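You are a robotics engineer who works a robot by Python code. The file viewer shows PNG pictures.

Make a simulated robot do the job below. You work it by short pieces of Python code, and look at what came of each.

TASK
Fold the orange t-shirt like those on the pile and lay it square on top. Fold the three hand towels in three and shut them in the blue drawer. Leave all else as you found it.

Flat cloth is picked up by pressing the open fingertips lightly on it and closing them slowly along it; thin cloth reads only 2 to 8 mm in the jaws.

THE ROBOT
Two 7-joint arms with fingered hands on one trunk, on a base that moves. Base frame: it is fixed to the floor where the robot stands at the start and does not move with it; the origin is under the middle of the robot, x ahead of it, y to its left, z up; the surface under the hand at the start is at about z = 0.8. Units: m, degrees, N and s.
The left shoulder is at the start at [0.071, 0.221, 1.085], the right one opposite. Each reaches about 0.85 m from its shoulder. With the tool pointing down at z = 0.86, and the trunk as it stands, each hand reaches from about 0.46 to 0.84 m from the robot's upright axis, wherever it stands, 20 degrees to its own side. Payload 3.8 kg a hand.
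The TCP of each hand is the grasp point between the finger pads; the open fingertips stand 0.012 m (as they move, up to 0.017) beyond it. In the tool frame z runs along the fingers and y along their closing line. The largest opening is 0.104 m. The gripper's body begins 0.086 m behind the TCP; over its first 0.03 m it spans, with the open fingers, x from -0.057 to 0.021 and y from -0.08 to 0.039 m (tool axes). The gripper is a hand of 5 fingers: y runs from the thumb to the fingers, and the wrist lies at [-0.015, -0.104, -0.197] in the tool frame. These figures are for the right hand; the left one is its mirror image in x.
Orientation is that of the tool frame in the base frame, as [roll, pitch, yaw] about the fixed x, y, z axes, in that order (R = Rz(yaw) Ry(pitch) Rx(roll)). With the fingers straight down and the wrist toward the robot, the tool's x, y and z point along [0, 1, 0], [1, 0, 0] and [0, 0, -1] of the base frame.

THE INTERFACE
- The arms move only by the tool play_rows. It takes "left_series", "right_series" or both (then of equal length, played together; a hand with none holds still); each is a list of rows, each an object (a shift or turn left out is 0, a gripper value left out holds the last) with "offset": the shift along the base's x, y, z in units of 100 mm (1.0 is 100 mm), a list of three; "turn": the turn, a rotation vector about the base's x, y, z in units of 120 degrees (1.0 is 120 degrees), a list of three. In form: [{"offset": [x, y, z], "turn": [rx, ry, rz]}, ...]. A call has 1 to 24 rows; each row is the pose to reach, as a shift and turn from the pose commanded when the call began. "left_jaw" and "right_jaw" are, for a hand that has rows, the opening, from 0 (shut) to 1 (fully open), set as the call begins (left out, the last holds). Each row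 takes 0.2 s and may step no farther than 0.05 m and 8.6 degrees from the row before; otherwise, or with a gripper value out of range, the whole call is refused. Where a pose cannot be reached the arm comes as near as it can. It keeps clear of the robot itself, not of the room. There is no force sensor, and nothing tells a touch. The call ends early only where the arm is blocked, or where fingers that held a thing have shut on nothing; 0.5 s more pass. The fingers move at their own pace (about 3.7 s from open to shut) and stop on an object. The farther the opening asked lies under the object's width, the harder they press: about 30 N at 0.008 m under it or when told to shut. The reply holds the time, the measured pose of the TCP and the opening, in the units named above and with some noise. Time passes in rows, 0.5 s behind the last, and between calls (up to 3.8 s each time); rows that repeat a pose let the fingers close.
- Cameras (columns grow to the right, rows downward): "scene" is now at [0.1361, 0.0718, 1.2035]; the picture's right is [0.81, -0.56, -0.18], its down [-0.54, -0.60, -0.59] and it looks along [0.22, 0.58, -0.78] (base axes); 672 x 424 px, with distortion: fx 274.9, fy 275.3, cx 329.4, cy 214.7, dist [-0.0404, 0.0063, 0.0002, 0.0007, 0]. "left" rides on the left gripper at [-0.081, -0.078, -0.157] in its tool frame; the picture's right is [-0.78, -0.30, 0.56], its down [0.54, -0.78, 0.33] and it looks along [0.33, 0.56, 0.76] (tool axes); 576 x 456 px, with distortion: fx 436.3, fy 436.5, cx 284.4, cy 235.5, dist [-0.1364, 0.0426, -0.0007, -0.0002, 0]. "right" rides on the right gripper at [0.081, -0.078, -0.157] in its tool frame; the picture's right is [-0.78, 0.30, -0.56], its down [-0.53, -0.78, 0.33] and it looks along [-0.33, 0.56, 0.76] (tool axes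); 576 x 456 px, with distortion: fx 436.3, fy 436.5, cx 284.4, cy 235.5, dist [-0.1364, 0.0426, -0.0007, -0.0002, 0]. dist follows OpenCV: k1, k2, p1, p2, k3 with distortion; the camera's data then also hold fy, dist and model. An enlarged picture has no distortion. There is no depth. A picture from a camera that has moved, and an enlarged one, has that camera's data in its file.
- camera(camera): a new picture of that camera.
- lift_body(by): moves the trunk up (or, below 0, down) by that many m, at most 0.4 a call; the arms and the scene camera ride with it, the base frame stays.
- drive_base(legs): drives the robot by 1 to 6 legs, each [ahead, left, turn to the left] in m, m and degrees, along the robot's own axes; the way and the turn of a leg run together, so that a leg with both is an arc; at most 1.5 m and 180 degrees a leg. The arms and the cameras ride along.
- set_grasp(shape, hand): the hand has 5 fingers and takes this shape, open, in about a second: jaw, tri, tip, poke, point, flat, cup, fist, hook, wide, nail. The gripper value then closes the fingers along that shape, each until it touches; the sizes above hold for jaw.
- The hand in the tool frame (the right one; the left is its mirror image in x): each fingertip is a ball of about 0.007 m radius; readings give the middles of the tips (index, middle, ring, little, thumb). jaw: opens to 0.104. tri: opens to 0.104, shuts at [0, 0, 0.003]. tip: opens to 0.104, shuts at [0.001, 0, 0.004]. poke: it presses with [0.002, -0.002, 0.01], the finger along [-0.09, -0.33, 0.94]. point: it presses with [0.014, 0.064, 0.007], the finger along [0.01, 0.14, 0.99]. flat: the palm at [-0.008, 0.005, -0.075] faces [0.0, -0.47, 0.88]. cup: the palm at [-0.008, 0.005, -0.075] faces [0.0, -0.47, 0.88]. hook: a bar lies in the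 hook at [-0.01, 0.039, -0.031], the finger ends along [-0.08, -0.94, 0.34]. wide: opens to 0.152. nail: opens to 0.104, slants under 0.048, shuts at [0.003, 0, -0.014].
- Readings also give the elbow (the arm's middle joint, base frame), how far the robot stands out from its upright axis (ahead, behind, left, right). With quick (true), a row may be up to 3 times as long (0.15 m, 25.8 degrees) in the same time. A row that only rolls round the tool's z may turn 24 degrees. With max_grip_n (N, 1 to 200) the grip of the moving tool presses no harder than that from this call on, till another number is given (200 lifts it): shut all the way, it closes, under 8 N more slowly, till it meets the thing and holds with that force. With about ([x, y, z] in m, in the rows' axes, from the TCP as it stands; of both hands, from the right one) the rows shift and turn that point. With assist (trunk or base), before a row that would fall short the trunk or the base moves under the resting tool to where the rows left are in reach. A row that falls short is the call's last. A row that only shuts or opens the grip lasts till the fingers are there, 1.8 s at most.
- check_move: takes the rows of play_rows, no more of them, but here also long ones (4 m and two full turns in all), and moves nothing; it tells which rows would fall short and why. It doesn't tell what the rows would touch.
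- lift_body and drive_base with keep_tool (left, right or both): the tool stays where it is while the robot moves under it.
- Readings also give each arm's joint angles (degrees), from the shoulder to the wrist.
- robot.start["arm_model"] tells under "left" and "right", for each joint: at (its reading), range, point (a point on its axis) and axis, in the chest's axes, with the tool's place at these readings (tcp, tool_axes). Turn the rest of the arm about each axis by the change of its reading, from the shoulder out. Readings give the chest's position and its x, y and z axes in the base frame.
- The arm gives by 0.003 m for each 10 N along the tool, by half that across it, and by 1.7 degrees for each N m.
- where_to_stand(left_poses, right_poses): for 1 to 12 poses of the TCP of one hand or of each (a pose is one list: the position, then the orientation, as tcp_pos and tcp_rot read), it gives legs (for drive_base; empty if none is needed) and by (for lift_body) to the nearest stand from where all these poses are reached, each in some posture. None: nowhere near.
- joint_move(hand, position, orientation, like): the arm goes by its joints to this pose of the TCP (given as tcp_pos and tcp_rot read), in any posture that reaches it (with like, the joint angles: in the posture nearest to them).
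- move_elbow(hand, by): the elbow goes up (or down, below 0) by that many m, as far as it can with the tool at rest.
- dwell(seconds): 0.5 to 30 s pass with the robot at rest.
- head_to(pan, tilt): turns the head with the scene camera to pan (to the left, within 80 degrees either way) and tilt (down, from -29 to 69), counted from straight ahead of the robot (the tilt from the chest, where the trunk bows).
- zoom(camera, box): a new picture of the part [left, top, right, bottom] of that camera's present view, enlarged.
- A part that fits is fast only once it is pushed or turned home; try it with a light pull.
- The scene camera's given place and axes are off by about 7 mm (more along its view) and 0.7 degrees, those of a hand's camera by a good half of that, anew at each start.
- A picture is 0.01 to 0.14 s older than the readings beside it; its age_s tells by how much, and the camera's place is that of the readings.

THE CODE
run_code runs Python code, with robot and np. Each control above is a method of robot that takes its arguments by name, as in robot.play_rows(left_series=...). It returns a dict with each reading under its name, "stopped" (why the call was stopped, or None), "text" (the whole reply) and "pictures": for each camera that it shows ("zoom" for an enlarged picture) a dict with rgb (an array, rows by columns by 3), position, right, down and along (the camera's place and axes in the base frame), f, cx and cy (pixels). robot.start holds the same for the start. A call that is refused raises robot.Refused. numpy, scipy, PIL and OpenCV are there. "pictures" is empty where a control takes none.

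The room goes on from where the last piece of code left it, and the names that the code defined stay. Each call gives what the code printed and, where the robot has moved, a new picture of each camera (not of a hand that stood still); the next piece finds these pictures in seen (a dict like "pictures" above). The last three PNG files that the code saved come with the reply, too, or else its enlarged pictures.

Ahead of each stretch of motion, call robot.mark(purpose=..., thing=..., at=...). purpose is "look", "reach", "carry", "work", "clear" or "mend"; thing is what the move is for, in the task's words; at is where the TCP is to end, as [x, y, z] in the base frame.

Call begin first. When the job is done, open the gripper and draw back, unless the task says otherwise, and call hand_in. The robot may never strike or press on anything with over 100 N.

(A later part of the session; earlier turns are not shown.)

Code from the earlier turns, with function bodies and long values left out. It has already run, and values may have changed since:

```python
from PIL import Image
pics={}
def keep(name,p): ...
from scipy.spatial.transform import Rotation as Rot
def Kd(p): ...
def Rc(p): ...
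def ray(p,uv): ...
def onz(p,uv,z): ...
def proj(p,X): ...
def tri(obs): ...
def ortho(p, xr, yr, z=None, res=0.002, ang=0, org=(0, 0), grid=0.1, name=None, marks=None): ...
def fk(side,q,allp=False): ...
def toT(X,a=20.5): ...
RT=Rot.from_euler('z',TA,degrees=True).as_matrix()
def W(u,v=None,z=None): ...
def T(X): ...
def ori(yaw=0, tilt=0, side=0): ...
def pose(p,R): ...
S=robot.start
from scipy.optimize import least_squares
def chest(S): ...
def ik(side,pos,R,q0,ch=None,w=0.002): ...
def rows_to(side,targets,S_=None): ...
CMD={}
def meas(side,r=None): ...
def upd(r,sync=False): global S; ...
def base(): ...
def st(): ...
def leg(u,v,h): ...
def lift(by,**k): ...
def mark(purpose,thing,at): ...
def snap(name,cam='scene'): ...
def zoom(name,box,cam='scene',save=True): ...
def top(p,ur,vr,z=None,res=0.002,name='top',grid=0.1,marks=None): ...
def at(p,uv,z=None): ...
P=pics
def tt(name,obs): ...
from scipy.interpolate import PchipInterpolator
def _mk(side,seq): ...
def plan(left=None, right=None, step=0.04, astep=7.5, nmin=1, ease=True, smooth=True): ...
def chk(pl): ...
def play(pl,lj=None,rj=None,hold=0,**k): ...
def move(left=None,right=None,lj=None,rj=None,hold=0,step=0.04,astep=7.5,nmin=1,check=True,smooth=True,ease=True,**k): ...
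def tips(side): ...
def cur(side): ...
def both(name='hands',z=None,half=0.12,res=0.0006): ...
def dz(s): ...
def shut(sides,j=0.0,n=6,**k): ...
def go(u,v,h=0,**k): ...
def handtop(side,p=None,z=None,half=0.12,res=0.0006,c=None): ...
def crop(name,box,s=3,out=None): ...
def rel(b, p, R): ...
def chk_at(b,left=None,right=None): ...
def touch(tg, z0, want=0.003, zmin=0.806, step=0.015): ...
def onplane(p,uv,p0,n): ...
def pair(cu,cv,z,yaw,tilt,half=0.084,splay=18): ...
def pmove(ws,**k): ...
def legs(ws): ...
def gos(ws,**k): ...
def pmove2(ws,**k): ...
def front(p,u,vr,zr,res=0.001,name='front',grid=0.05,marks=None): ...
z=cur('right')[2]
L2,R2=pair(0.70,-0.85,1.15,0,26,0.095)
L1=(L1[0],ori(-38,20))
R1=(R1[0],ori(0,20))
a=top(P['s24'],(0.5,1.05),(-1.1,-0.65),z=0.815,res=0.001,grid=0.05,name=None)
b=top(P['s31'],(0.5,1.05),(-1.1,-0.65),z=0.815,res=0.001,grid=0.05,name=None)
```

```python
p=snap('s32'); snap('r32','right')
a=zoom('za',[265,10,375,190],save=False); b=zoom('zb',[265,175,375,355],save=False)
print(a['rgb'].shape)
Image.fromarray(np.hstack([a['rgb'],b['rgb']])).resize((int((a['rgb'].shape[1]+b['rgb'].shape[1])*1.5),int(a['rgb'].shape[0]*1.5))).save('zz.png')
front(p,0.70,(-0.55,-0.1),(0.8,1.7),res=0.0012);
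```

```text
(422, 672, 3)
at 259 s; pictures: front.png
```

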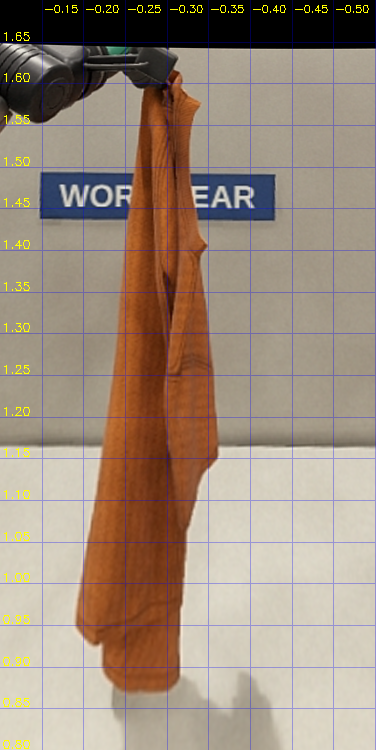

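View /workdir/runs/start0/zz.png

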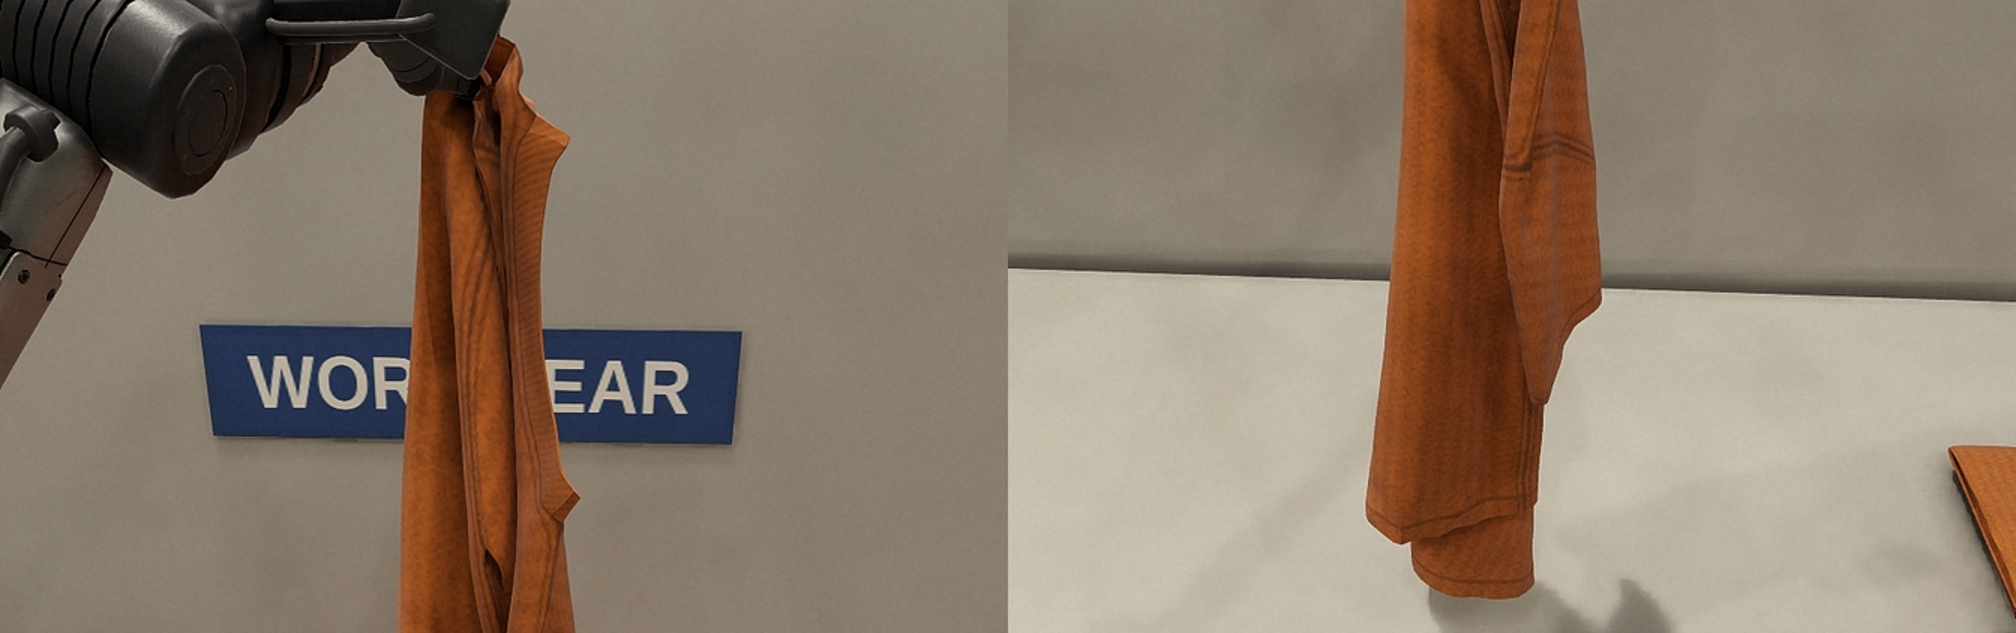

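```python
zoom('zr',[0,0,220,360],'right')
for uv in [(331,113),(355,268),(395,198),(391,106)]:
    v=ray(P['zb'],uv)[0]; o=P['zb']['position']
    print(uv,[(round(T(o+v*t)[0],3),proj(P['r32'],o+v*t)[0].round(0).tolist()) for t in (0.48,0.52,0.56,0.6,0.64,0.68,0.72)])
```

```text
(331, 113) [(np.float64(0.601), [-22.0, 103.0]), (np.float64(0.636), [-12.0, 142.0]), (np.float64(0.672), [-3.0, 175.0]), (np.float64(0.707), [4.0, 203.0]), (np.float64(0.743), [11.0, 228.0]), (np.float64(0.778), [18.0, 250.0]), (np.float64(0.814), [23.0, 270.0])]
(355, 268) [(np.float64(0.54), [-163.0, 180.0]), (np.float64(0.57), [-146.0, 231.0]), (np.float64(0.6), [-132.0, 274.0]), (np.float64(0.63), [-120.0, 311.0]), (np.float64(0.661), [-109.0, 343.0]), (np.float64(0.691), [-99.0, 370.0]), (np.float64(0.721), [-90.0, 394.0])]
(395, 198) [(np.float64(0.571), [-49.0, 168.0]), (np.float64(0.604), [-37.0, 214.0]), (np.float64(0.637), [-25.0, 252.0]), (np.float64(0.67), [-15.0, 285.0]), (np.float64(0.703), [-6.0, 314.0]), (np.float64(0.736), [2.0, 339.0]), (np.float64(0.769), [9.0, 361.0])]
(391, 106) [(np.float64(0.606), [26.0, 123.0]), (np.float64(0.642), [36.0, 162.0]), (np.float64(0.677), [45.0, 196.0]), (np.float64(0.713), [53.0, 225.0]), (np.float64(0.749), [60.0, 251.0]), (np.float64(0.785), [67.0, 273.0]), (np.float64(0.821), [73.0, 292.0])]
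at 259 s; pictures: zr.png
```

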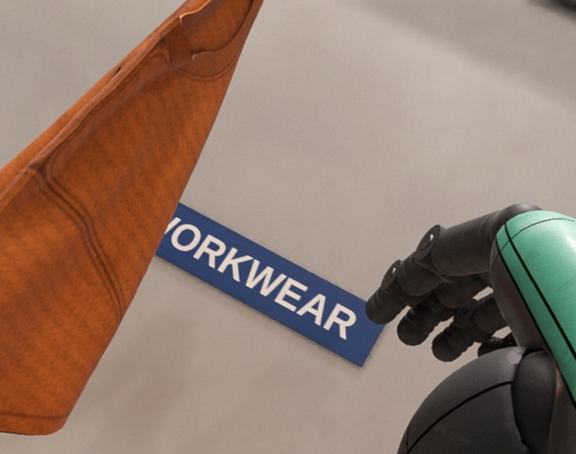

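```python
def roll(R,a): return R@Rot.from_euler('z',a,degrees=True).as_matrix()
v=ray(P['zb'],(331,113))[0]; print(T(P['zb']['position']+v*0.51))
mark('mend','right shoulder point of the hanging orange t-shirt',(0.64,-0.305,1.285))
RH=roll(ori(14,85),90)
move(right=[((0.52,-0.45,1.28),roll(ori(22,78),50)),((0.535,-0.33,1.285),RH)],rj=0.5); st()
p=snap('s33'); snap('r33','right')
zoom('zb',[265,150,425,300])
```

```text
[ 0.62761276 -0.30834291  1.28578326]
t 261.9 base [ 0.074 -0.36   0.3  ] trunk [-0.424, 0.032] chest [ 0.046 -0.361  1.354] pitch 0.2
  left [ 0.6993 -0.2913  1.6206] cmd [ 0.7  -0.29  1.62] rot [107.8   0.1  92.3] w 0.0 q [77.9, 18.9, -30.4, 92.1, 16.6, -46.3, 30.7] elb [ 0.36 -0.06  1.32]
  right [ 0.5346 -0.3302  1.2853] cmd [ 0.535 -0.33   1.285] rot [-176.6  -85.1   30.7] w 0.0522 q [20.6, -8.3, -55.3, 114.1, 109.8, 92.1, -44.0] elb [ 0.2  -0.52  1.09]
at 262 s; pictures: scene, right, zb.png
```

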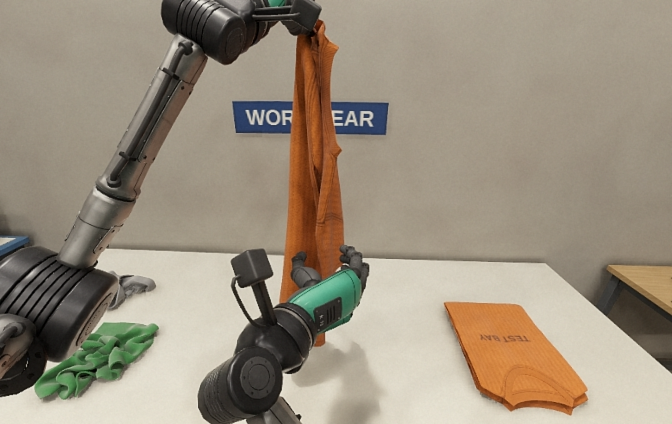

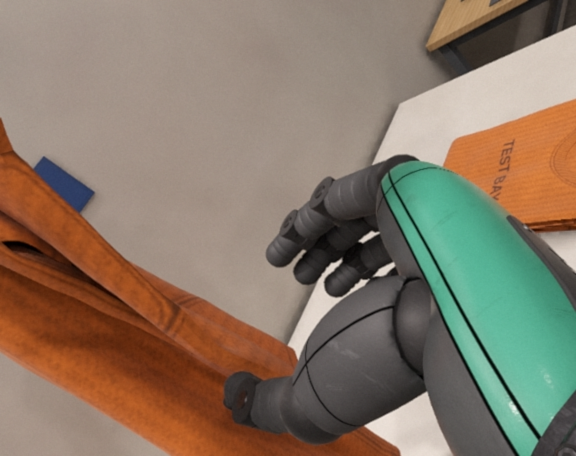

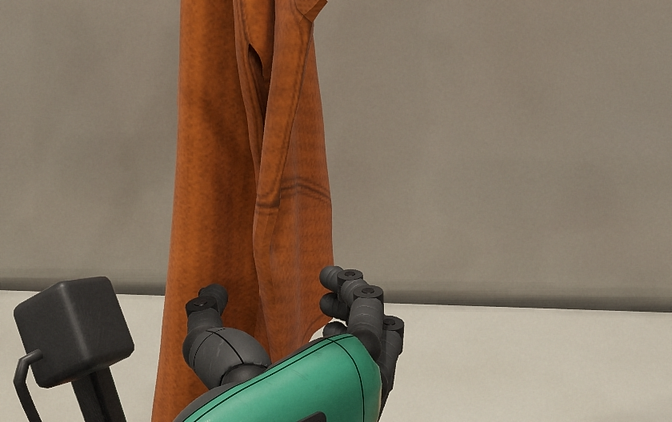

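```python
zoom('zr',[0,150,330,420],'right')
X=tt('junction',[('zb',(258,207)),('r33',(166,332))])
tt('collar base',[('zb',(312,20)),('r33',(12,152))])
tt('left cuff',[('zb',(250,45)),('r33',(3,243))])
print(tips('right').round(3), proj(P['zb'],[W(t) for t in tips('right')]).round(0))
```

```text
junction [ 0.596  -0.3078  1.3045] [0.0045, 0.0045]
collar base [ 0.6012 -0.3412  1.4171] [0.002, 0.002]
left cuff [ 0.6197 -0.3041  1.3971] [0.0019, 0.0019]
[[ 0.547 -0.361  1.291]
 [ 0.545 -0.361  1.274]
 [ 0.54  -0.364  1.257]
 [ 0.527 -0.368  1.243]
 [ 0.529 -0.296  1.285]] [[339. 265.]
 [339. 293.]
 [342. 322.]
 [349. 357.]
 [220. 288.]]
at 262 s; pictures: zr.png
```

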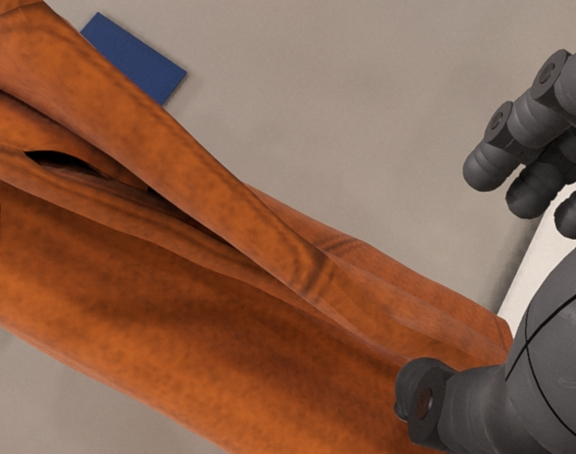

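```python
move(right=[((0.575,-0.318,1.298),None),((0.607,-0.312,1.298),None)],step=0.02,hold=1)
snap('s34'); snap('r34','right')
zoom('zb',[265,150,425,300]); zoom('zr',[100,150,400,420],'right')
```

```text
at 263 s; pictures: scene, right, zb.png, zr.png
```

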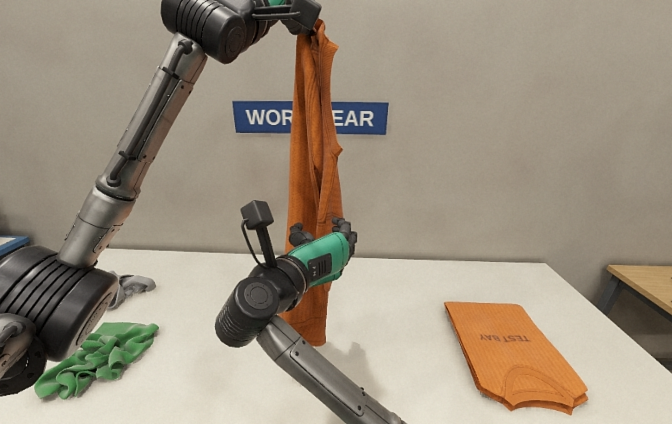

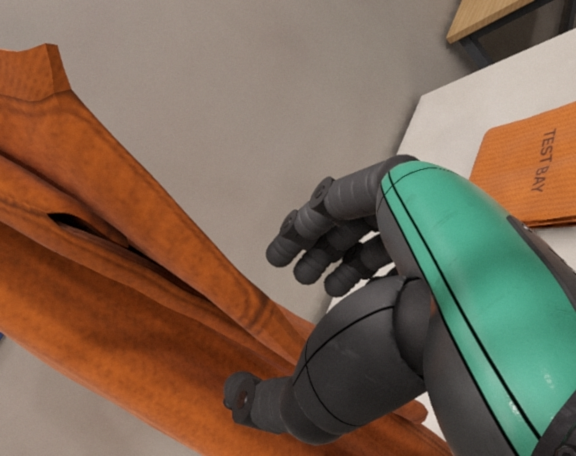

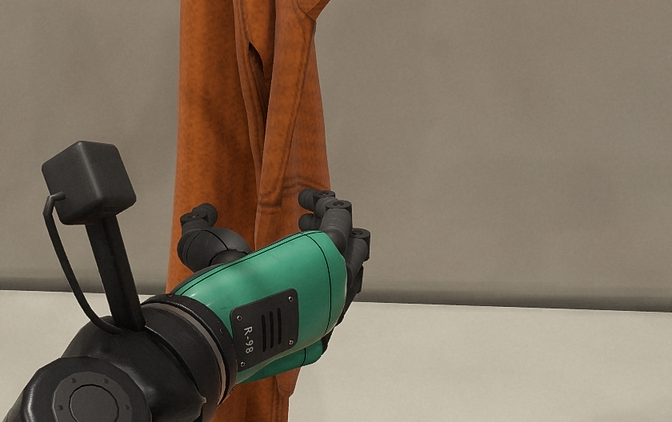

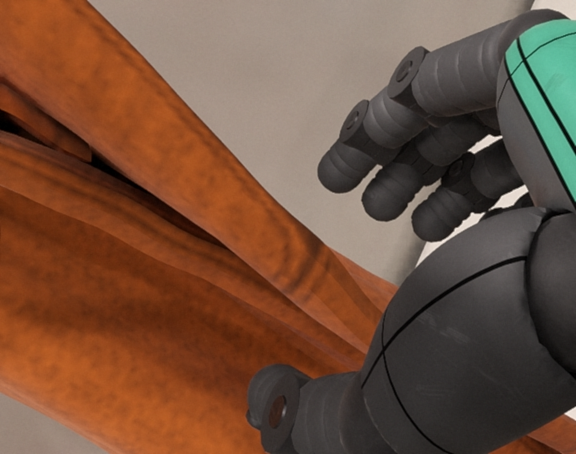

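```python
tt('junction',[('r34',(250,331)),('r33',(166,332))])
tt('collar base',[('r34',(68,91)),('r33',(12,152))])
tt('left cuff',[('r34',(48,214)),('r33',(3,243))])
tt('junction',[('r34',(250,331)),('zb',(258,207))])
print(tips('right').round(3))
```

```text
junction [ 0.6361 -0.3061  1.2943] [0.0007, 0.0007]
collar base [ 0.6212 -0.3436  1.4218] [0.0004, 0.0004]
left cuff [ 0.6574 -0.3042  1.4008] [0.0003, 0.0003]
junction [ 0.6396 -0.3065  1.2851] [0.0062, 0.0062]
[[ 0.619 -0.344  1.305]
 [ 0.617 -0.345  1.287]
 [ 0.612 -0.347  1.271]
 [ 0.599 -0.352  1.257]
 [ 0.601 -0.28   1.299]]
at 263 s; pictures: none, as the robot has not moved
```

```python
move(right=[((0.647,-0.311,1.295),None)],step=0.015)
shut(('right',),n=9); st()
move(right=[((0.64,-0.36,1.305),None),((0.635,-0.43,1.33),roll(ori(14,82),80))],step=0.02,hold=1); st()
```

```text
t 269.0 base [ 0.074 -0.36   0.3  ] trunk [-0.424, 0.032] chest [ 0.046 -0.361  1.354] pitch 0.2
  left [ 0.6993 -0.2913  1.6207] cmd [ 0.7  -0.29  1.62] rot [107.8   0.1  92.3] w 0.0 q [78.1, 18.8, -30.4, 92.0, 16.7, -46.3, 30.7] elb [ 0.36 -0.06  1.32]
  right [ 0.6466 -0.3119  1.2954] cmd [ 0.647 -0.311  1.295] rot [-177.7  -85.1   32. ] w 0.0 q [50.3, -2.0, -60.3, 92.0, 137.3, 97.3, -27.5] elb [ 0.32 -0.54  1.18]
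t 271.2 base [ 0.074 -0.36   0.3  ] trunk [-0.424, 0.032] chest [ 0.046 -0.361  1.355] pitch 0.2
  left [ 0.6995 -0.291   1.6205] cmd [ 0.7  -0.29  1.62] rot [107.8   0.1  92.3] w 0.0 q [77.8, 18.9, -30.4, 92.2, 16.6, -46.3, 30.8] elb [ 0.36 -0.06  1.32]
  right [ 0.6345 -0.4303  1.3308] cmd [ 0.635 -0.43   1.33 ] rot [128.3 -77.3  86.6] w 0.0 q [45.2, 17.4, -51.4, 114.5, 142.0, 93.5, -44.7] elb [ 0.3  -0.65  1.17]
at 271 s; pictures: scene, right
```

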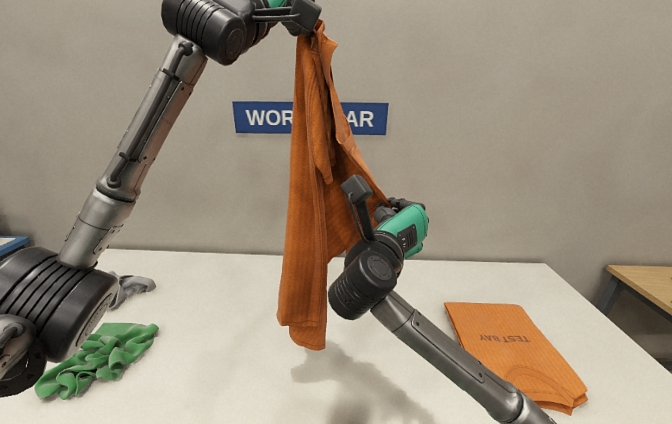

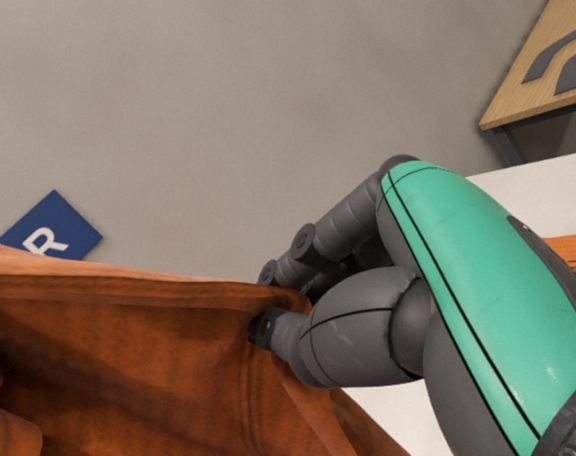

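```python
mark('mend','spread the hanging orange t-shirt',(0.70,-0.52,1.55))
move(left=[((0.70,-0.255,1.60),ori(-18,70)),((0.70,-0.215,1.575),ori(-18,66)),((0.70,-0.20,1.55),ori(-18,62))],
     right=[((0.66,-0.485,1.385),roll(ori(15,78),58)),((0.685,-0.51,1.465),roll(ori(17,70),28)),((0.70,-0.52,1.55),ori(18,62))],step=0.03,hold=2); st()
snap('s35'); zoom('zb',[150,30,500,400])
```

```text
Traceback (most recent call last):
  File "code80", line 3, in <module>
    move(left=[((0.70,-0.255,1.60),ori(-18,70)),((0.70,-0.215,1.575),ori(-18,66)),((0.70,-0.20,1.55),ori(-18,62))],
    ~~~~^^^^^^^^^^^^^^^^^^^^^^^^^^^^^^^^^^^^^^^^^^^^^^^^^^^^^^^^^^^^^^^^^^^^^^^^^^^^^^^^^^^^^^^^^^^^^^^^^^^^^^^^^^^
  File "code12", line 63, in move
    if 'short' in c: raise RuntimeError(c)
                     ^^^^^^^^^^^^^^^^^^^^^
RuntimeError: right hand would fall short: row 7, 8, 9, 10, 11, 12 (row 7: joint 5 at its end (1 is at the shoulder); short by 0.009 m and 3.0 degrees; another posture of the arm reaches the last pose; with assist the robot looks for a place from which the rows are in reach)
at 272 s; pictures: scene
```

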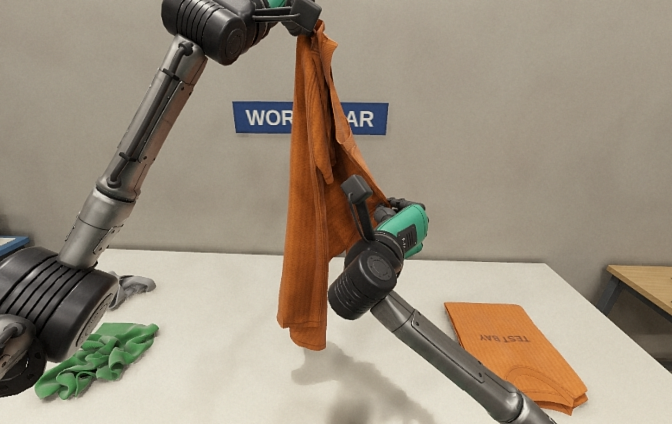

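```python
def fkw(side,q):
    cp,cR=chest(S); p,R=fk(side,q); return T(cp+cR@p), cR@R
q0=np.array(S['right_joint angles'])
for tgt,Rt in (((0.70,-0.50,1.50),ori(18,60)),((0.68,-0.50,1.44),ori(18,55))):
    q1,e,ea=ik('right',W(tgt),Rt,np.array([70,19,-30,92,17,-46,30.]))
    print(q1.round(0),e,ea)
    for f in np.linspace(0,1,7):
        p,R=fkw('right',q0+(q1-q0)*f); print('  ',p.round(3),round(np.linalg.norm(p-cur('left')),3),(RT.T@R)[:,2].round(2),(RT.T@R)[:,1].round(2))
```

```text
[ 63.  33. -26. 103.  30. -50.  25.] 2.5889990747532875e-06 0.000420195323703241
   [ 0.634 -0.43   1.331] 0.328 [ 0.96  0.24 -0.14] [ 0.26 -0.95  0.17]
   [ 0.628 -0.429  1.472] 0.215 [0.86 0.36 0.36] [ 0.22 -0.9   0.37]
   [ 0.585 -0.399  1.56 ] 0.169 [0.61 0.58 0.54] [ 0.13 -0.75  0.65]
   [ 0.56  -0.357  1.581] 0.16 [0.47 0.79 0.39] [ 0.02 -0.45  0.9 ]
   [ 0.584 -0.341  1.555] 0.142 [0.54 0.84 0.05] [ 0.01 -0.06  1.  ]
   [ 0.646 -0.387  1.519] 0.15 [ 0.72  0.64 -0.28] [0.19 0.2  0.96]
   [ 0.7 -0.5  1.5] 0.242 [ 0.82  0.27 -0.5 ] [0.48 0.15 0.87]
[ 55.  36. -25. 111.  29. -52.  28.] 3.921288884524846e-06 0.0002983440027115726
   [ 0.634 -0.43   1.331] 0.328 [ 0.96  0.24 -0.14] [ 0.26 -0.95  0.17]
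   [ 0.624 -0.429  1.466] 0.221 [0.86 0.37 0.36] [ 0.24 -0.9   0.37]
   [ 0.577 -0.398  1.546] 0.179 [0.6  0.6  0.53] [ 0.16 -0.74  0.65]
   [ 0.548 -0.354  1.556] 0.177 [0.45 0.82 0.35] [ 0.06 -0.42  0.9 ]
   [ 0.568 -0.338  1.517] 0.174 [ 0.51  0.86 -0.01] [ 0.07 -0.03  1.  ]
   [ 0.627 -0.385  1.468] 0.193 [ 0.68  0.64 -0.35] [0.26 0.24 0.94]
   [ 0.68 -0.5   1.44] 0.277 [ 0.78  0.25 -0.57] [0.55 0.18 0.82]
at 272 s; pictures: none, as the robot has not moved
```

```python
def jmove(side,p,R,like=None):
    ps=pose(W(p),R); kw={} if like is None else {'like':[float(x) for x in like]}
    r=robot.joint_move(hand=side,position=ps[:3],orientation=ps[3:],**kw); upd(r); CMD[side]=(W(p),R) if not r.get('stopped') else meas(side); return r
move(left=[((0.70,-0.20,1.545),ori(-18,62))],step=0.035)
q1,e,ea=ik('right',W((0.685,-0.495,1.46)),ori(18,56),np.array([57,36,-25,108,29,-52,28.]))
jmove('right',(0.685,-0.495,1.46),ori(18,56),q1); st()
move(right=[((0.70,-0.52,1.545),ori(18,62))],step=0.03,hold=2); st()
snap('s35'); zoom('zb',[150,30,500,400])
```

```text
Traceback (most recent call last):
  File "code82", line 7, in <module>
    jmove('right',(0.685,-0.495,1.46),ori(18,56),q1); st()
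    ~~~~~^^^^^^^^^^^^^^^^^^^^^^^^^^^^^^^^^^^^^^^^^^^
  File "code82", line 4, in jmove
    r=robot.joint_move(hand=side,position=ps[:3],orientation=ps[3:],**kw); upd(r); CMD[side]=(W(p),R) if not r.get('stopped') else meas(side); return r
Refused: it found no way there; nothing moved
at 275 s; pictures: scene, left
```

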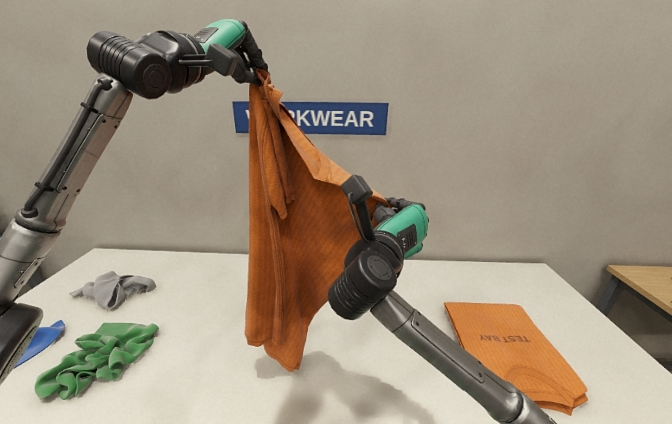

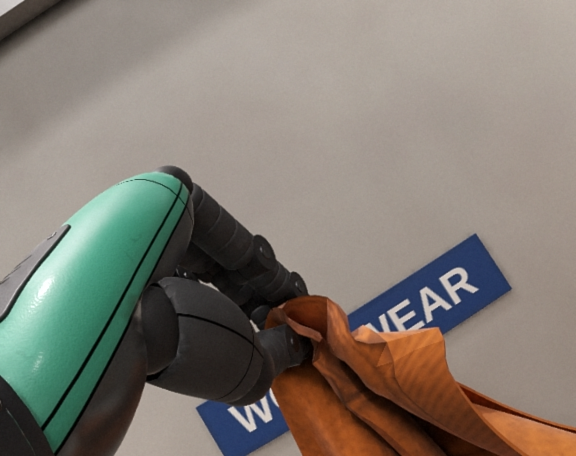

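```python
def wrist_path(side,wr,ps,n=18):
    q=np.array(S[side+'_joint angles']); out=[]
    wr=np.array([q[4:]]+list(wr),float); ps=np.array([cur(side)]+list(ps),float)
    for f in np.linspace(0,1,n+1)[1:]:
        w=PchipInterpolator(np.linspace(0,1,len(wr)),wr)(f); p=PchipInterpolator(np.linspace(0,1,len(ps)),ps)(f)
        q4=q[:4].copy()
        s=least_squares(lambda x:np.r_[(fkw(side,np.r_[x,w])[0]-p)*100,0.01*(x-q4)],q4)
        q=np.r_[s.x,w]; out.append((p,fkw(side,q)[1],q))
    return out
wp=wrist_path('right',[(110,50,-25),(80,0,-5),(50,-35,15),(25,-48,28)],[(0.66,-0.44,1.40),(0.675,-0.45,1.46),(0.69,-0.48,1.51),(0.70,-0.52,1.545)],n=8)
for p,R,q in wp: print(p.round(3),q.round(0),(RT.T@R)[:,2].round(2),(RT.T@R)[:,1].round(2))
way=[(p,R) for p,R,q in wp[:-1]]+[((0.70,-0.52,1.545),ori(18,62))]
pl=plan(right=way,step=0.03); print(len(pl['right']),chk(pl))
```

```text
[ 0.649 -0.435  1.366] [ 41.  22. -50. 111. 126.  73. -35.] [0.93 0.33 0.15] [ 0.26 -0.9   0.36]
[ 0.66 -0.44  1.4 ] [ 39.  27. -44. 107. 110.  50. -25.] [0.83 0.49 0.28] [ 0.24 -0.75  0.62]
[ 0.668 -0.444  1.431] [ 41.  33. -36. 103.  95.  24. -15.] [0.72 0.67 0.18] [ 0.22 -0.47  0.86]
[ 0.675 -0.45   1.46 ] [ 46.  35. -28. 101.  80.   0.  -5.] [ 0.67  0.74 -0.05] [ 0.24 -0.16  0.96]
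[ 0.683 -0.463  1.487] [ 53.  34. -24. 100.  65. -20.   6.] [ 0.7   0.67 -0.25] [0.3  0.04 0.95]
[ 0.69 -0.48  1.51] [ 58.  32. -21. 100.  50. -35.  15.] [ 0.75  0.55 -0.37] [0.38 0.11 0.92]
[ 0.696 -0.499  1.529] [ 62.  30. -21. 101.  37. -44.  22.] [ 0.81  0.42 -0.41] [0.42 0.08 0.91]
[ 0.7   -0.52   1.545] [ 64.  29. -21. 102.  25. -48.  28.] [ 0.87  0.29 -0.4 ] [0.41 0.03 0.91]
17 right hand would fall short: row 17 (row 17: joint 3, 5 at its end (1 is at the shoulder); short by 0.011 m and 4.0 degrees; another posture of the arm reaches the last pose; with assist the robot looks for a place from which the rows are in reach)
at 279 s; pictures: scene
```

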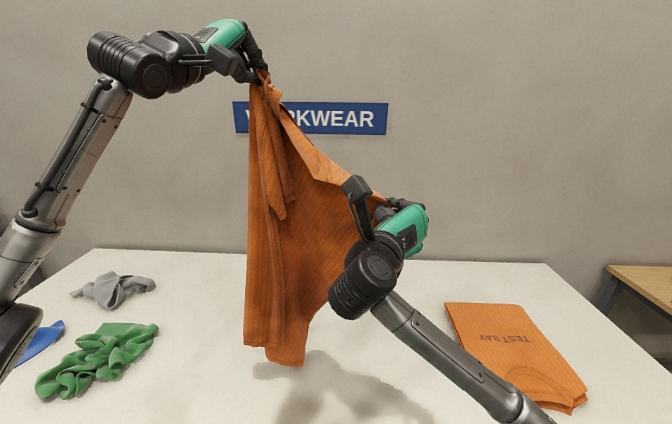

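```python
ps=[(0.66,-0.44,1.40),(0.675,-0.45,1.46),(0.69,-0.48,1.51),(0.70,-0.52,1.545)]
cands={}
for nm,wr in dict(a=[(100,55,-15),(60,15,10),(45,-25,20),(25,-48,28)],b=[(90,55,-10),(45,25,20),(30,-15,28),(25,-48,28)],c=[(80,55,0),(30,30,30),(20,-10,30),(25,-48,28)],d=[(105,50,-20),(70,5,0),(60,-35,10),(25,-48,28)]).items():
    wp=wrist_path('right',wr,ps,n=12)
    way=[(p,R) for p,R,q in wp[:-1]]+[((0.70,-0.52,1.545),ori(18,62))]
    pl=plan(right=way,step=0.03,astep=8); cands[nm]=pl
    pl2=plan(right=way+[((0.70,-0.52,1.5),ori(18,25))],step=0.03,astep=8)
    print(nm,len(pl['right']),chk(pl)[:150],'||',chk(pl2)[:150])
```

```text
a 17 right hand would fall short: row 17 (row 17: joint 3, 5 at its end (1 is at the shoulder); short by 0.007 m and 5.0 degrees; another posture of the ar || right hand would fall short: row 17, 18, 19, 20, 21, 22 (row 17: joint 3, 5 at its end (1 is at the shoulder); short by 0.009 m and 6.0 degrees; anoth
b 18 right hand would fall short: row 18 (row 18: joint 3, 5 at its end (1 is at the shoulder); short by 0.006 m and 5.0 degrees; another posture of the ar || right hand would fall short: row 18, 19, 20, 21, 22, 23 (row 18: joint 3, 5 at its end (1 is at the shoulder); short by 0.007 m and 6.0 degrees; anoth
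c 20 right hand would fall short: row 20 (row 20: joint 3, 5 at its end (1 is at the shoulder); short by 0.005 m and 5.0 degrees; another posture of the ar || right hand would fall short: row 19, 20, 21, 22, 23, 24 (row 19: joint 3, 5 at its end (1 is at the shoulder); short by 0.005 m and 5.0 degrees; anoth
d 17 right hand would fall short: row 17 (row 17: joint 3, 5 at its end (1 is at the shoulder); short by 0.006 m and 5.0 degrees; another posture of the ar || right hand would fall short: row 17, 18, 19, 20, 21, 22 (row 17: joint 3, 5 at its end (1 is at the shoulder); short by 0.008 m and 6.0 degrees; anoth
at 279 s; pictures: scene
```

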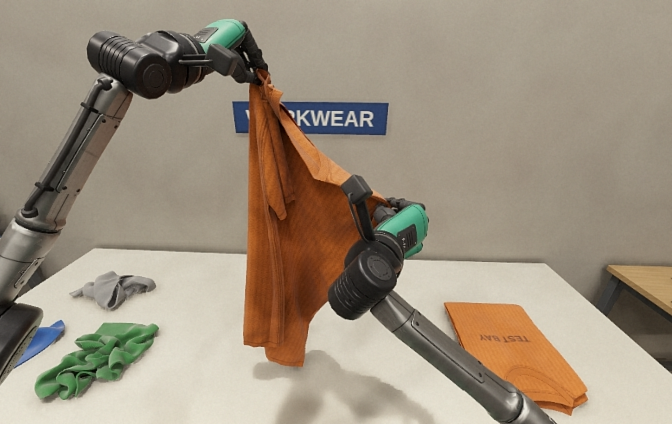

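```python
wp=wrist_path('right',[(118,65,-30),(95,35,-15)],[(0.655,-0.455,1.385),(0.672,-0.48,1.44)],n=4)
move(right=[(p,R) for p,R,q in wp],step=0.03); st()
q0=np.array(S['right_joint angles'])
q1,e,ea=ik('right',W((0.70,-0.515,1.535)),ori(18,62),np.array([62,33,-26,102,28,-48,28.]))
print(q1.round(0))
for f in np.linspace(0,1,7):
    p,R=fkw('right',q0+(q1-q0)*f); print('  ',p.round(3),round(np.linalg.norm(p-cur('left')),3))
jmove('right',(0.70,-0.515,1.535),ori(18,62),q1); st()
snap('s35'); zoom('zb',[150,30,500,400])
```

```text
t 280.5 base [ 0.074 -0.36   0.3  ] trunk [-0.424, 0.032] chest [ 0.046 -0.361  1.354] pitch 0.2
  left [ 0.6995 -0.2017  1.5461] cmd [ 0.7   -0.2    1.545] rot [118.    0.   92.4] w 0.0 q [70.1, 33.9, -26.5, 98.5, 35.0, -49.0, 23.0] elb [0.33 0.01 1.29]
  right [ 0.6713 -0.481   1.4401] cmd [ 0.672 -0.48   1.44 ] rot [ 69.8 -32.3 156.9] w 0.0 q [55.5, 44.1, -57.4, 103.0, 106.4, 49.7, -11.5] elb [ 0.28 -0.77  1.24]
[ 68.  34. -26. 100.  33. -49.  24.]
   [ 0.671 -0.481  1.44 ] 0.301
   [ 0.651 -0.433  1.482] 0.246
   [ 0.639 -0.402  1.502] 0.215
   [ 0.644 -0.392  1.51 ] 0.204
   [ 0.661 -0.408  1.515] 0.214
   [ 0.684 -0.451  1.523] 0.252
   [ 0.7   -0.515  1.535] 0.315
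Traceback (most recent call last):
  File "code85", line 9, in <module>
    jmove('right',(0.70,-0.515,1.535),ori(18,62),q1); st()
    ~~~~~^^^^^^^^^^^^^^^^^^^^^^^^^^^^^^^^^^^^^^^^^^^
  File "code82", line 4, in jmove
    r=robot.joint_move(hand=side,position=ps[:3],orientation=ps[3:],**kw); upd(r); CMD[side]=(W(p),R) if not r.get('stopped') else meas(side); return r
Refused: it found no way there; nothing moved
at 281 s; pictures: scene, right
```

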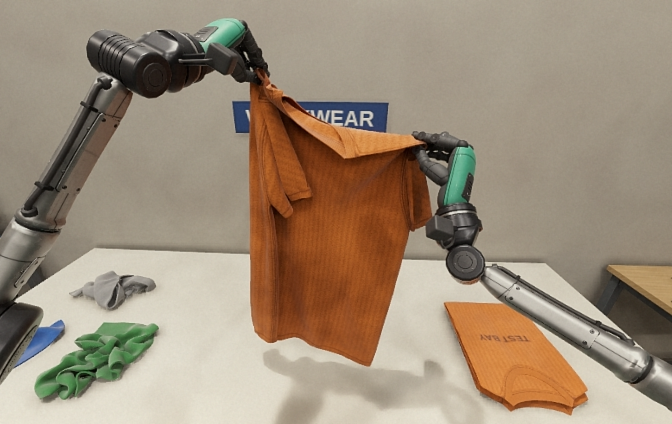

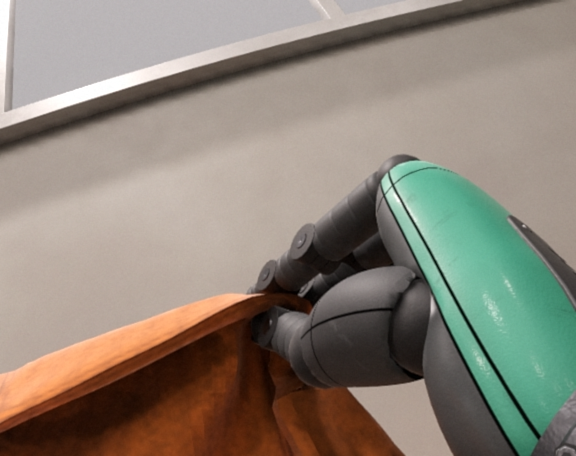

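```python
for nm,wr in dict(a=[(104,10,-10),(100,-30,-8),(70,-45,5),(30,-49,24)],b=[(104,0,-10),(100,-45,-8),(70,-55,5),(30,-49,24)],c=[(90,15,-5),(85,-30,0),(60,-45,10),(30,-49,24)]).items():
    wp=wrist_path('right',wr,[(0.675,-0.47,1.46),(0.68,-0.47,1.48),(0.69,-0.49,1.51),(0.70,-0.515,1.535)],n=12)
    way=[(p,R) for p,R,q in wp[:-1]]+[((0.70,-0.515,1.535),ori(18,62))]
    pl=plan(right=way,step=0.03,astep=8); cands[nm]=pl
    pl2=plan(right=way+[((0.70,-0.52,1.5),ori(18,35))],step=0.03,astep=8)
    print(nm,len(pl['right']),chk(pl)[:150],'||',chk(pl2)[:150])
```

```text
a 14 every row is in reach || every row is in reach
b 16 every row is in reach || every row is in reach
c 14 every row is in reach || every row is in reach
at 283 s; pictures: scene
```

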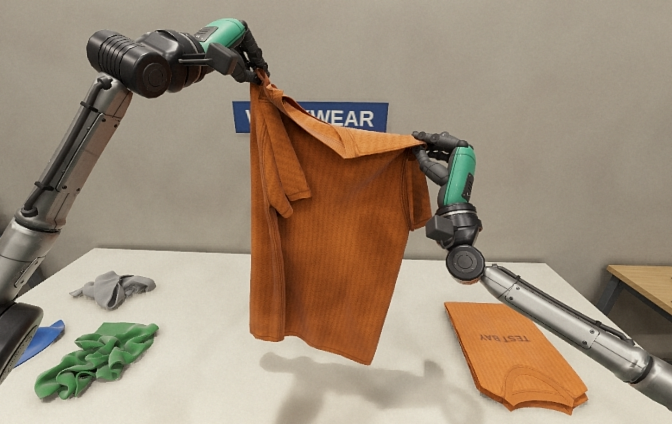

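```python
play(cands['c'],hold=2); st()
snap('s35'); zoom('zb',[170,40,480,380])
```

```text
t 286.7 base [ 0.074 -0.36   0.3  ] trunk [-0.424, 0.032] chest [ 0.046 -0.361  1.353] pitch 0.2
  left [ 0.699  -0.2012  1.5457] cmd [ 0.7   -0.2    1.545] rot [118.    0.   92.3] w 0.0 q [70.5, 34.6, -27.4, 98.6, 35.2, -48.6, 23.8] elb [0.33 0.02 1.29]
  right [ 0.6992 -0.5154  1.5362] cmd [ 0.7   -0.515  1.535] rot [118.   -0.1 128.3] w 0.0 q [90.5, 52.2, -59.5, 100.2, 34.6, -36.6, 50.5] elb [ 0.29 -0.8   1.37]
at 288 s; pictures: scene, right, zb.png
```

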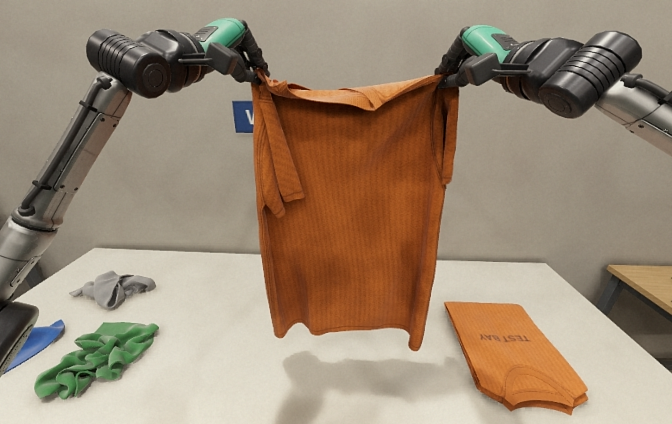

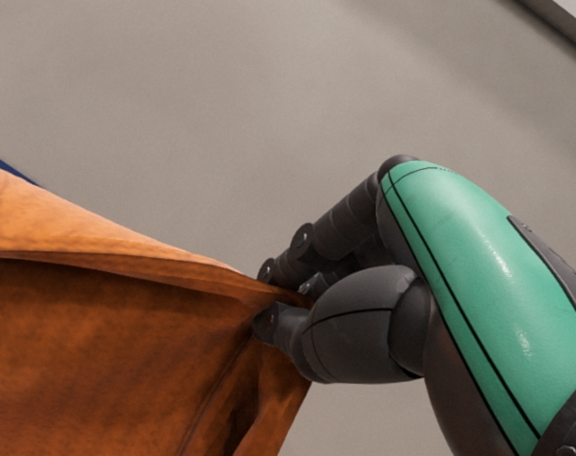

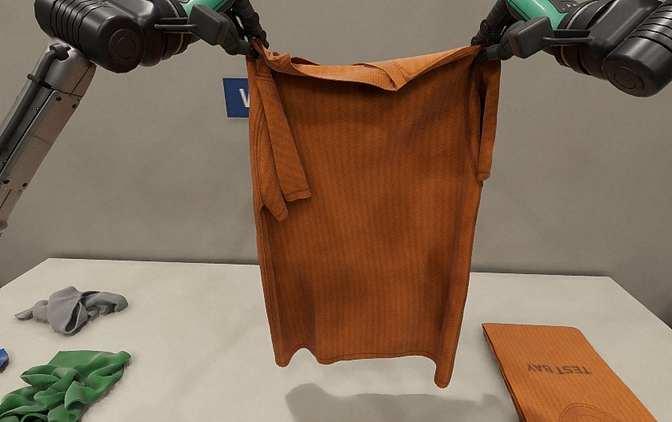

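```python
for H in (40,50):
  for yl,yr in ((H-10,H+25),(H+10,H+25)):
    for dv0,dv1 in ((0.2,0.42),(0.26,0.46)):
        b=(0.18,-0.66-dv0,H); d=dv1-dv0
        print(H,yl,yr,dv0,chk_at(b,left=[((0.57,-0.66,1.51),ori(yl,60)),((0.57,-0.66+d,1.51-d),ori(yl,35))],right=[((0.885,-0.66,1.51),ori(yr,60)),((0.885,-0.66+d,1.51-d),ori(yr,40))])[:130])
```

```text
40 30 65 0.2 every row is in reach
40 30 65 0.26 right hand would fall short: row 20, 21 (row 20: the arm is stretched; short by 0.034 m and 2.0 degrees; no clear posture reaches 
40 50 65 0.2 every row is in reach
40 50 65 0.26 right hand would fall short: row 20, 21 (row 20: the arm is stretched; short by 0.034 m and 2.0 degrees; no clear posture reaches 
50 40 75 0.2 every row is in reach
50 40 75 0.26 right hand would fall short: row 24 (row 24: the arm is stretched; short by 0.005 m and 0.0 degrees; no clear posture reaches the 
50 60 75 0.2 every row is in reach
50 60 75 0.26 right hand would fall short: row 24 (row 24: the arm is stretched; short by 0.005 m and 0.0 degrees; no clear posture reaches the
at 289 s; pictures: scene
```

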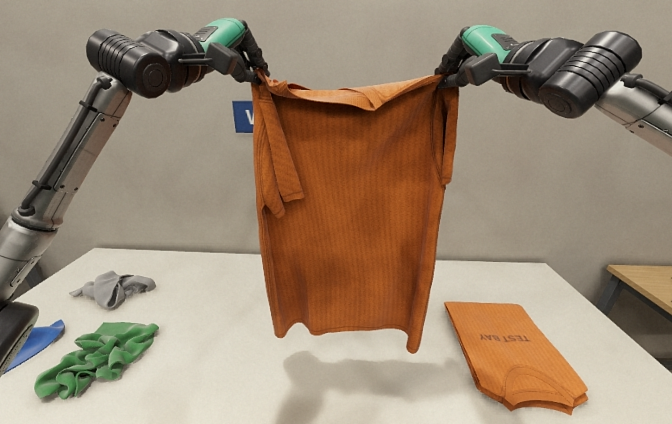

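```python
mark('mend','lay the orange t-shirt out flat again, front down',(0.885,0.04,0.85))
go(0.17,-0.86,40); upd(robot.head_to(pan=-15,tilt=40))
cl,cr=cur('left'),cur('right'); c0=(cl+cr)/2; c1=np.array([0.727,-0.66,1.50])
L=[];Rr=[]
for f in (0.33,0.66,1):
    a=np.radians(40+50*f); l=np.array([-np.sin(a),np.cos(a),0.02])*0.158; c=c0+(c1-c0)*f
    L.append((c+l,ori(22+20*f,60)));Rr.append((c-l,ori(58+7*f,60)))
move(left=L,right=Rr,step=0.03,hold=4); st()
```

```text
t 298.2 base [ 0.174 -0.864 40.3  ] trunk [-0.423, 0.033] chest [ 0.151 -0.879  1.358] pitch 0.2
  left [ 0.57   -0.6621  1.5034] cmd [ 0.569  -0.66    1.5032] rot [120.   -0.2 152.4] w 0.0 q [87.5, -3.3, -62.1, 110.1, -11.6, -109.6, 57.7] elb [ 0.29 -0.53  1.36]
  right [ 0.886  -0.6623  1.4969] cmd [ 0.885  -0.66    1.4968] rot [119.8  -0.1 175.3] w 0.0 q [87.2, 59.8, -60.0, 76.3, 110.9, -21.4, -26.4] elb [ 0.61 -1.1   1.36]
at 298 s; pictures: scene, right, left
```

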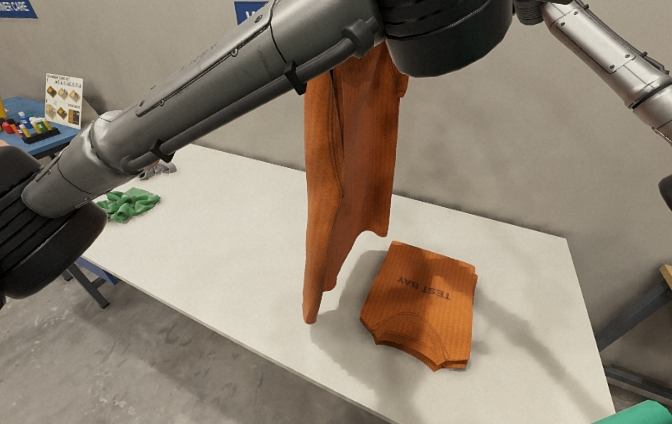

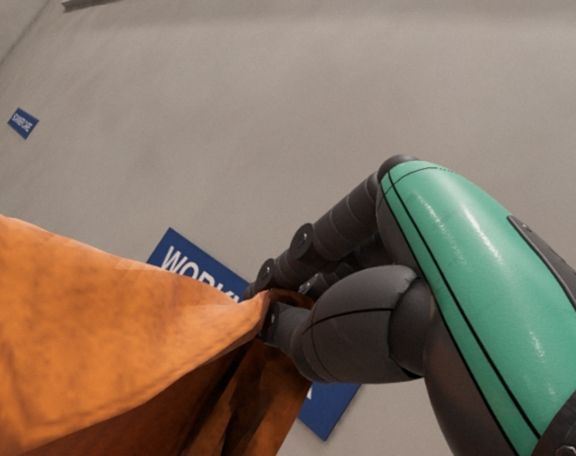

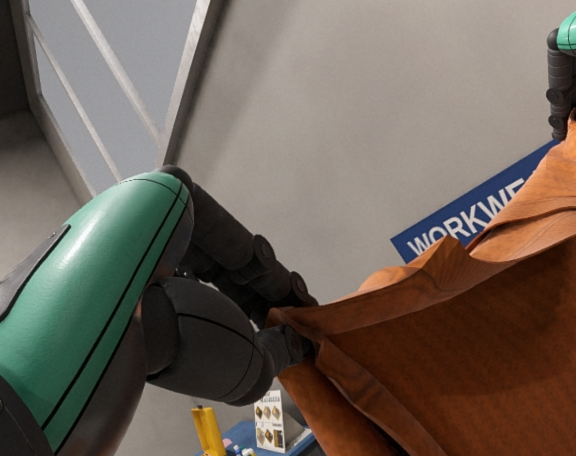

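```python
def two(v,z,tl,tr,yl=45,yr=65,ul=0.57,ur=0.885): return ((ul,v,z+0.003),ori(yl,tl)),((ur,v,z-0.003),ori(yr,tr))
ws=[two(-0.60,1.465,56,56),two(-0.52,1.405,48,50),two(-0.44,1.33,40,44)]
move(left=[w[0] for w in ws],right=[w[1] for w in ws],step=0.025); st()
b=base(); go(b[0],b[1]+0.09,40); lift(-0.11)
b=base(); go(b[0],b[1]+0.13,40); st()
```

```text
t 304.3 base [ 0.174 -0.864 40.3  ] trunk [-0.428, 0.028] chest [ 0.151 -0.88   1.358] pitch 0.2
  left [ 0.5709 -0.4417  1.3333] cmd [ 0.57  -0.44   1.333] rot [140.1  -0.2 155.3] w 0.0 q [66.5, 27.2, -54.8, 112.2, 3.9, -87.8, 59.3] elb [ 0.16 -0.43  1.27]
  right [ 0.8862 -0.4423  1.3269] cmd [ 0.885 -0.44   1.327] rot [136.1  -0.1 175.2] w 0.0 q [87.7, 13.6, -61.7, 24.5, 106.1, -24.3, -42.6] elb [ 0.57 -0.87  1.36]
t 310.7 base [ 0.174 -0.642 40.3  ] trunk [-0.318, 0.139] chest [ 0.161 -0.648  1.246] pitch 3.1
  left [ 0.5732 -0.223   1.2233] cmd [ 0.5732 -0.223   1.2233] rot [140.1  -0.1 154.9] w 0.0 q [49.9, 8.7, -34.3, 115.2, -13.7, -88.1, 35.8] elb [ 0.21 -0.29  1.06]
  right [ 0.8878 -0.2247  1.2158] cmd [ 0.8878 -0.2247  1.2158] rot [136.2  -0.1 174.9] w 0.0 q [78.5, 11.5, -25.4, 38.9, 62.0, -34.2, -30.8] elb [ 0.58 -0.65  1.2 ]
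at 311 s; pictures: scene, right, left
```

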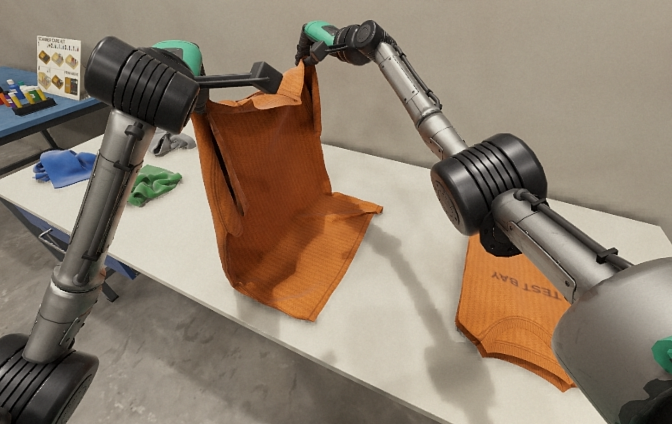

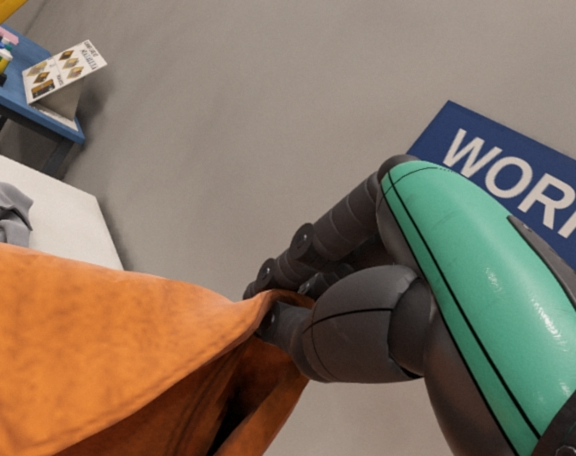

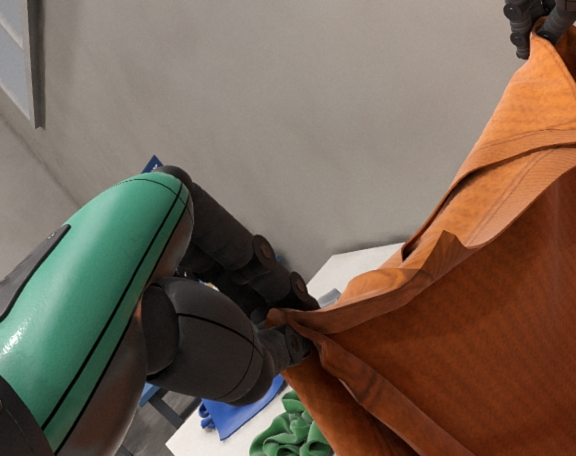

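```python
print(at(seen['scene'],[(316,321),(381,208),(236,291)],0.797).round(3))
lift(-0.11)
b=base(); go(b[0],b[1]+0.11,40)
b=base(); go(0.21,b[1]+0.20,40,keep_tool='both'); st()
v=cur('left')[1]; z=cur('left')[2]
ws=[two(v+0.08,z-0.09,32,36,50,68),two(v+0.15,z-0.19,22,26,55,72),two(v+0.195,0.85,12,16,58,75)]
move(left=[w[0] for w in ws],right=[w[1] for w in ws],step=0.025); st()
p=snap('s36'); top(p,(0.4,1.15),(-0.75,0.25),z=0.797,res=0.0012)
```

```text
[[ 0.519 -0.449  0.797]
 [ 0.945 -0.466  0.797]
 [ 0.502 -0.242  0.797]]
t 321.7 base [ 0.199 -0.375 40.1  ] trunk [-0.207, 0.249] chest [ 0.213 -0.363  1.134] pitch 9.4
  left [ 0.5767 -0.1184  1.1145] cmd [ 0.5767 -0.1184  1.1145] rot [140.   -0.2 154.6] w 0.0 q [44.1, -16.5, -51.1, 125.9, -45.9, -103.8, 26.4] elb [ 0.3  -0.14  0.91]
  right [ 0.8907 -0.1223  1.1069] cmd [ 0.8907 -0.1223  1.1069] rot [136.1  -0.2 174.4] w 0.0 q [52.9, 29.8, -3.5, 93.6, 55.1, -56.0, -14.6] elb [ 0.63 -0.49  0.96]
Traceback (most recent call last):
  File "code91", line 8, in <module>
    move(left=[w[0] for w in ws],right=[w[1] for w in ws],step=0.025); st()
    ~~~~^^^^^^^^^^^^^^^^^^^^^^^^^^^^^^^^^^^^^^^^^^^^^^^^^^^^^^^^^^^^^
  File "code12", line 63, in move
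    if 'short' in c: raise RuntimeError(c)
                     ^^^^^^^^^^^^^^^^^^^^^
RuntimeError: right hand would fall short: row 13, 14 (row 13: the arm is stretched; short by 0.025 m and 3.0 degrees; the last pose is in reach with the trunk moved by -0.15 m; with assist the robot looks for a place from which the rows are in reach)
at 322 s; pictures: scene, right, left
```

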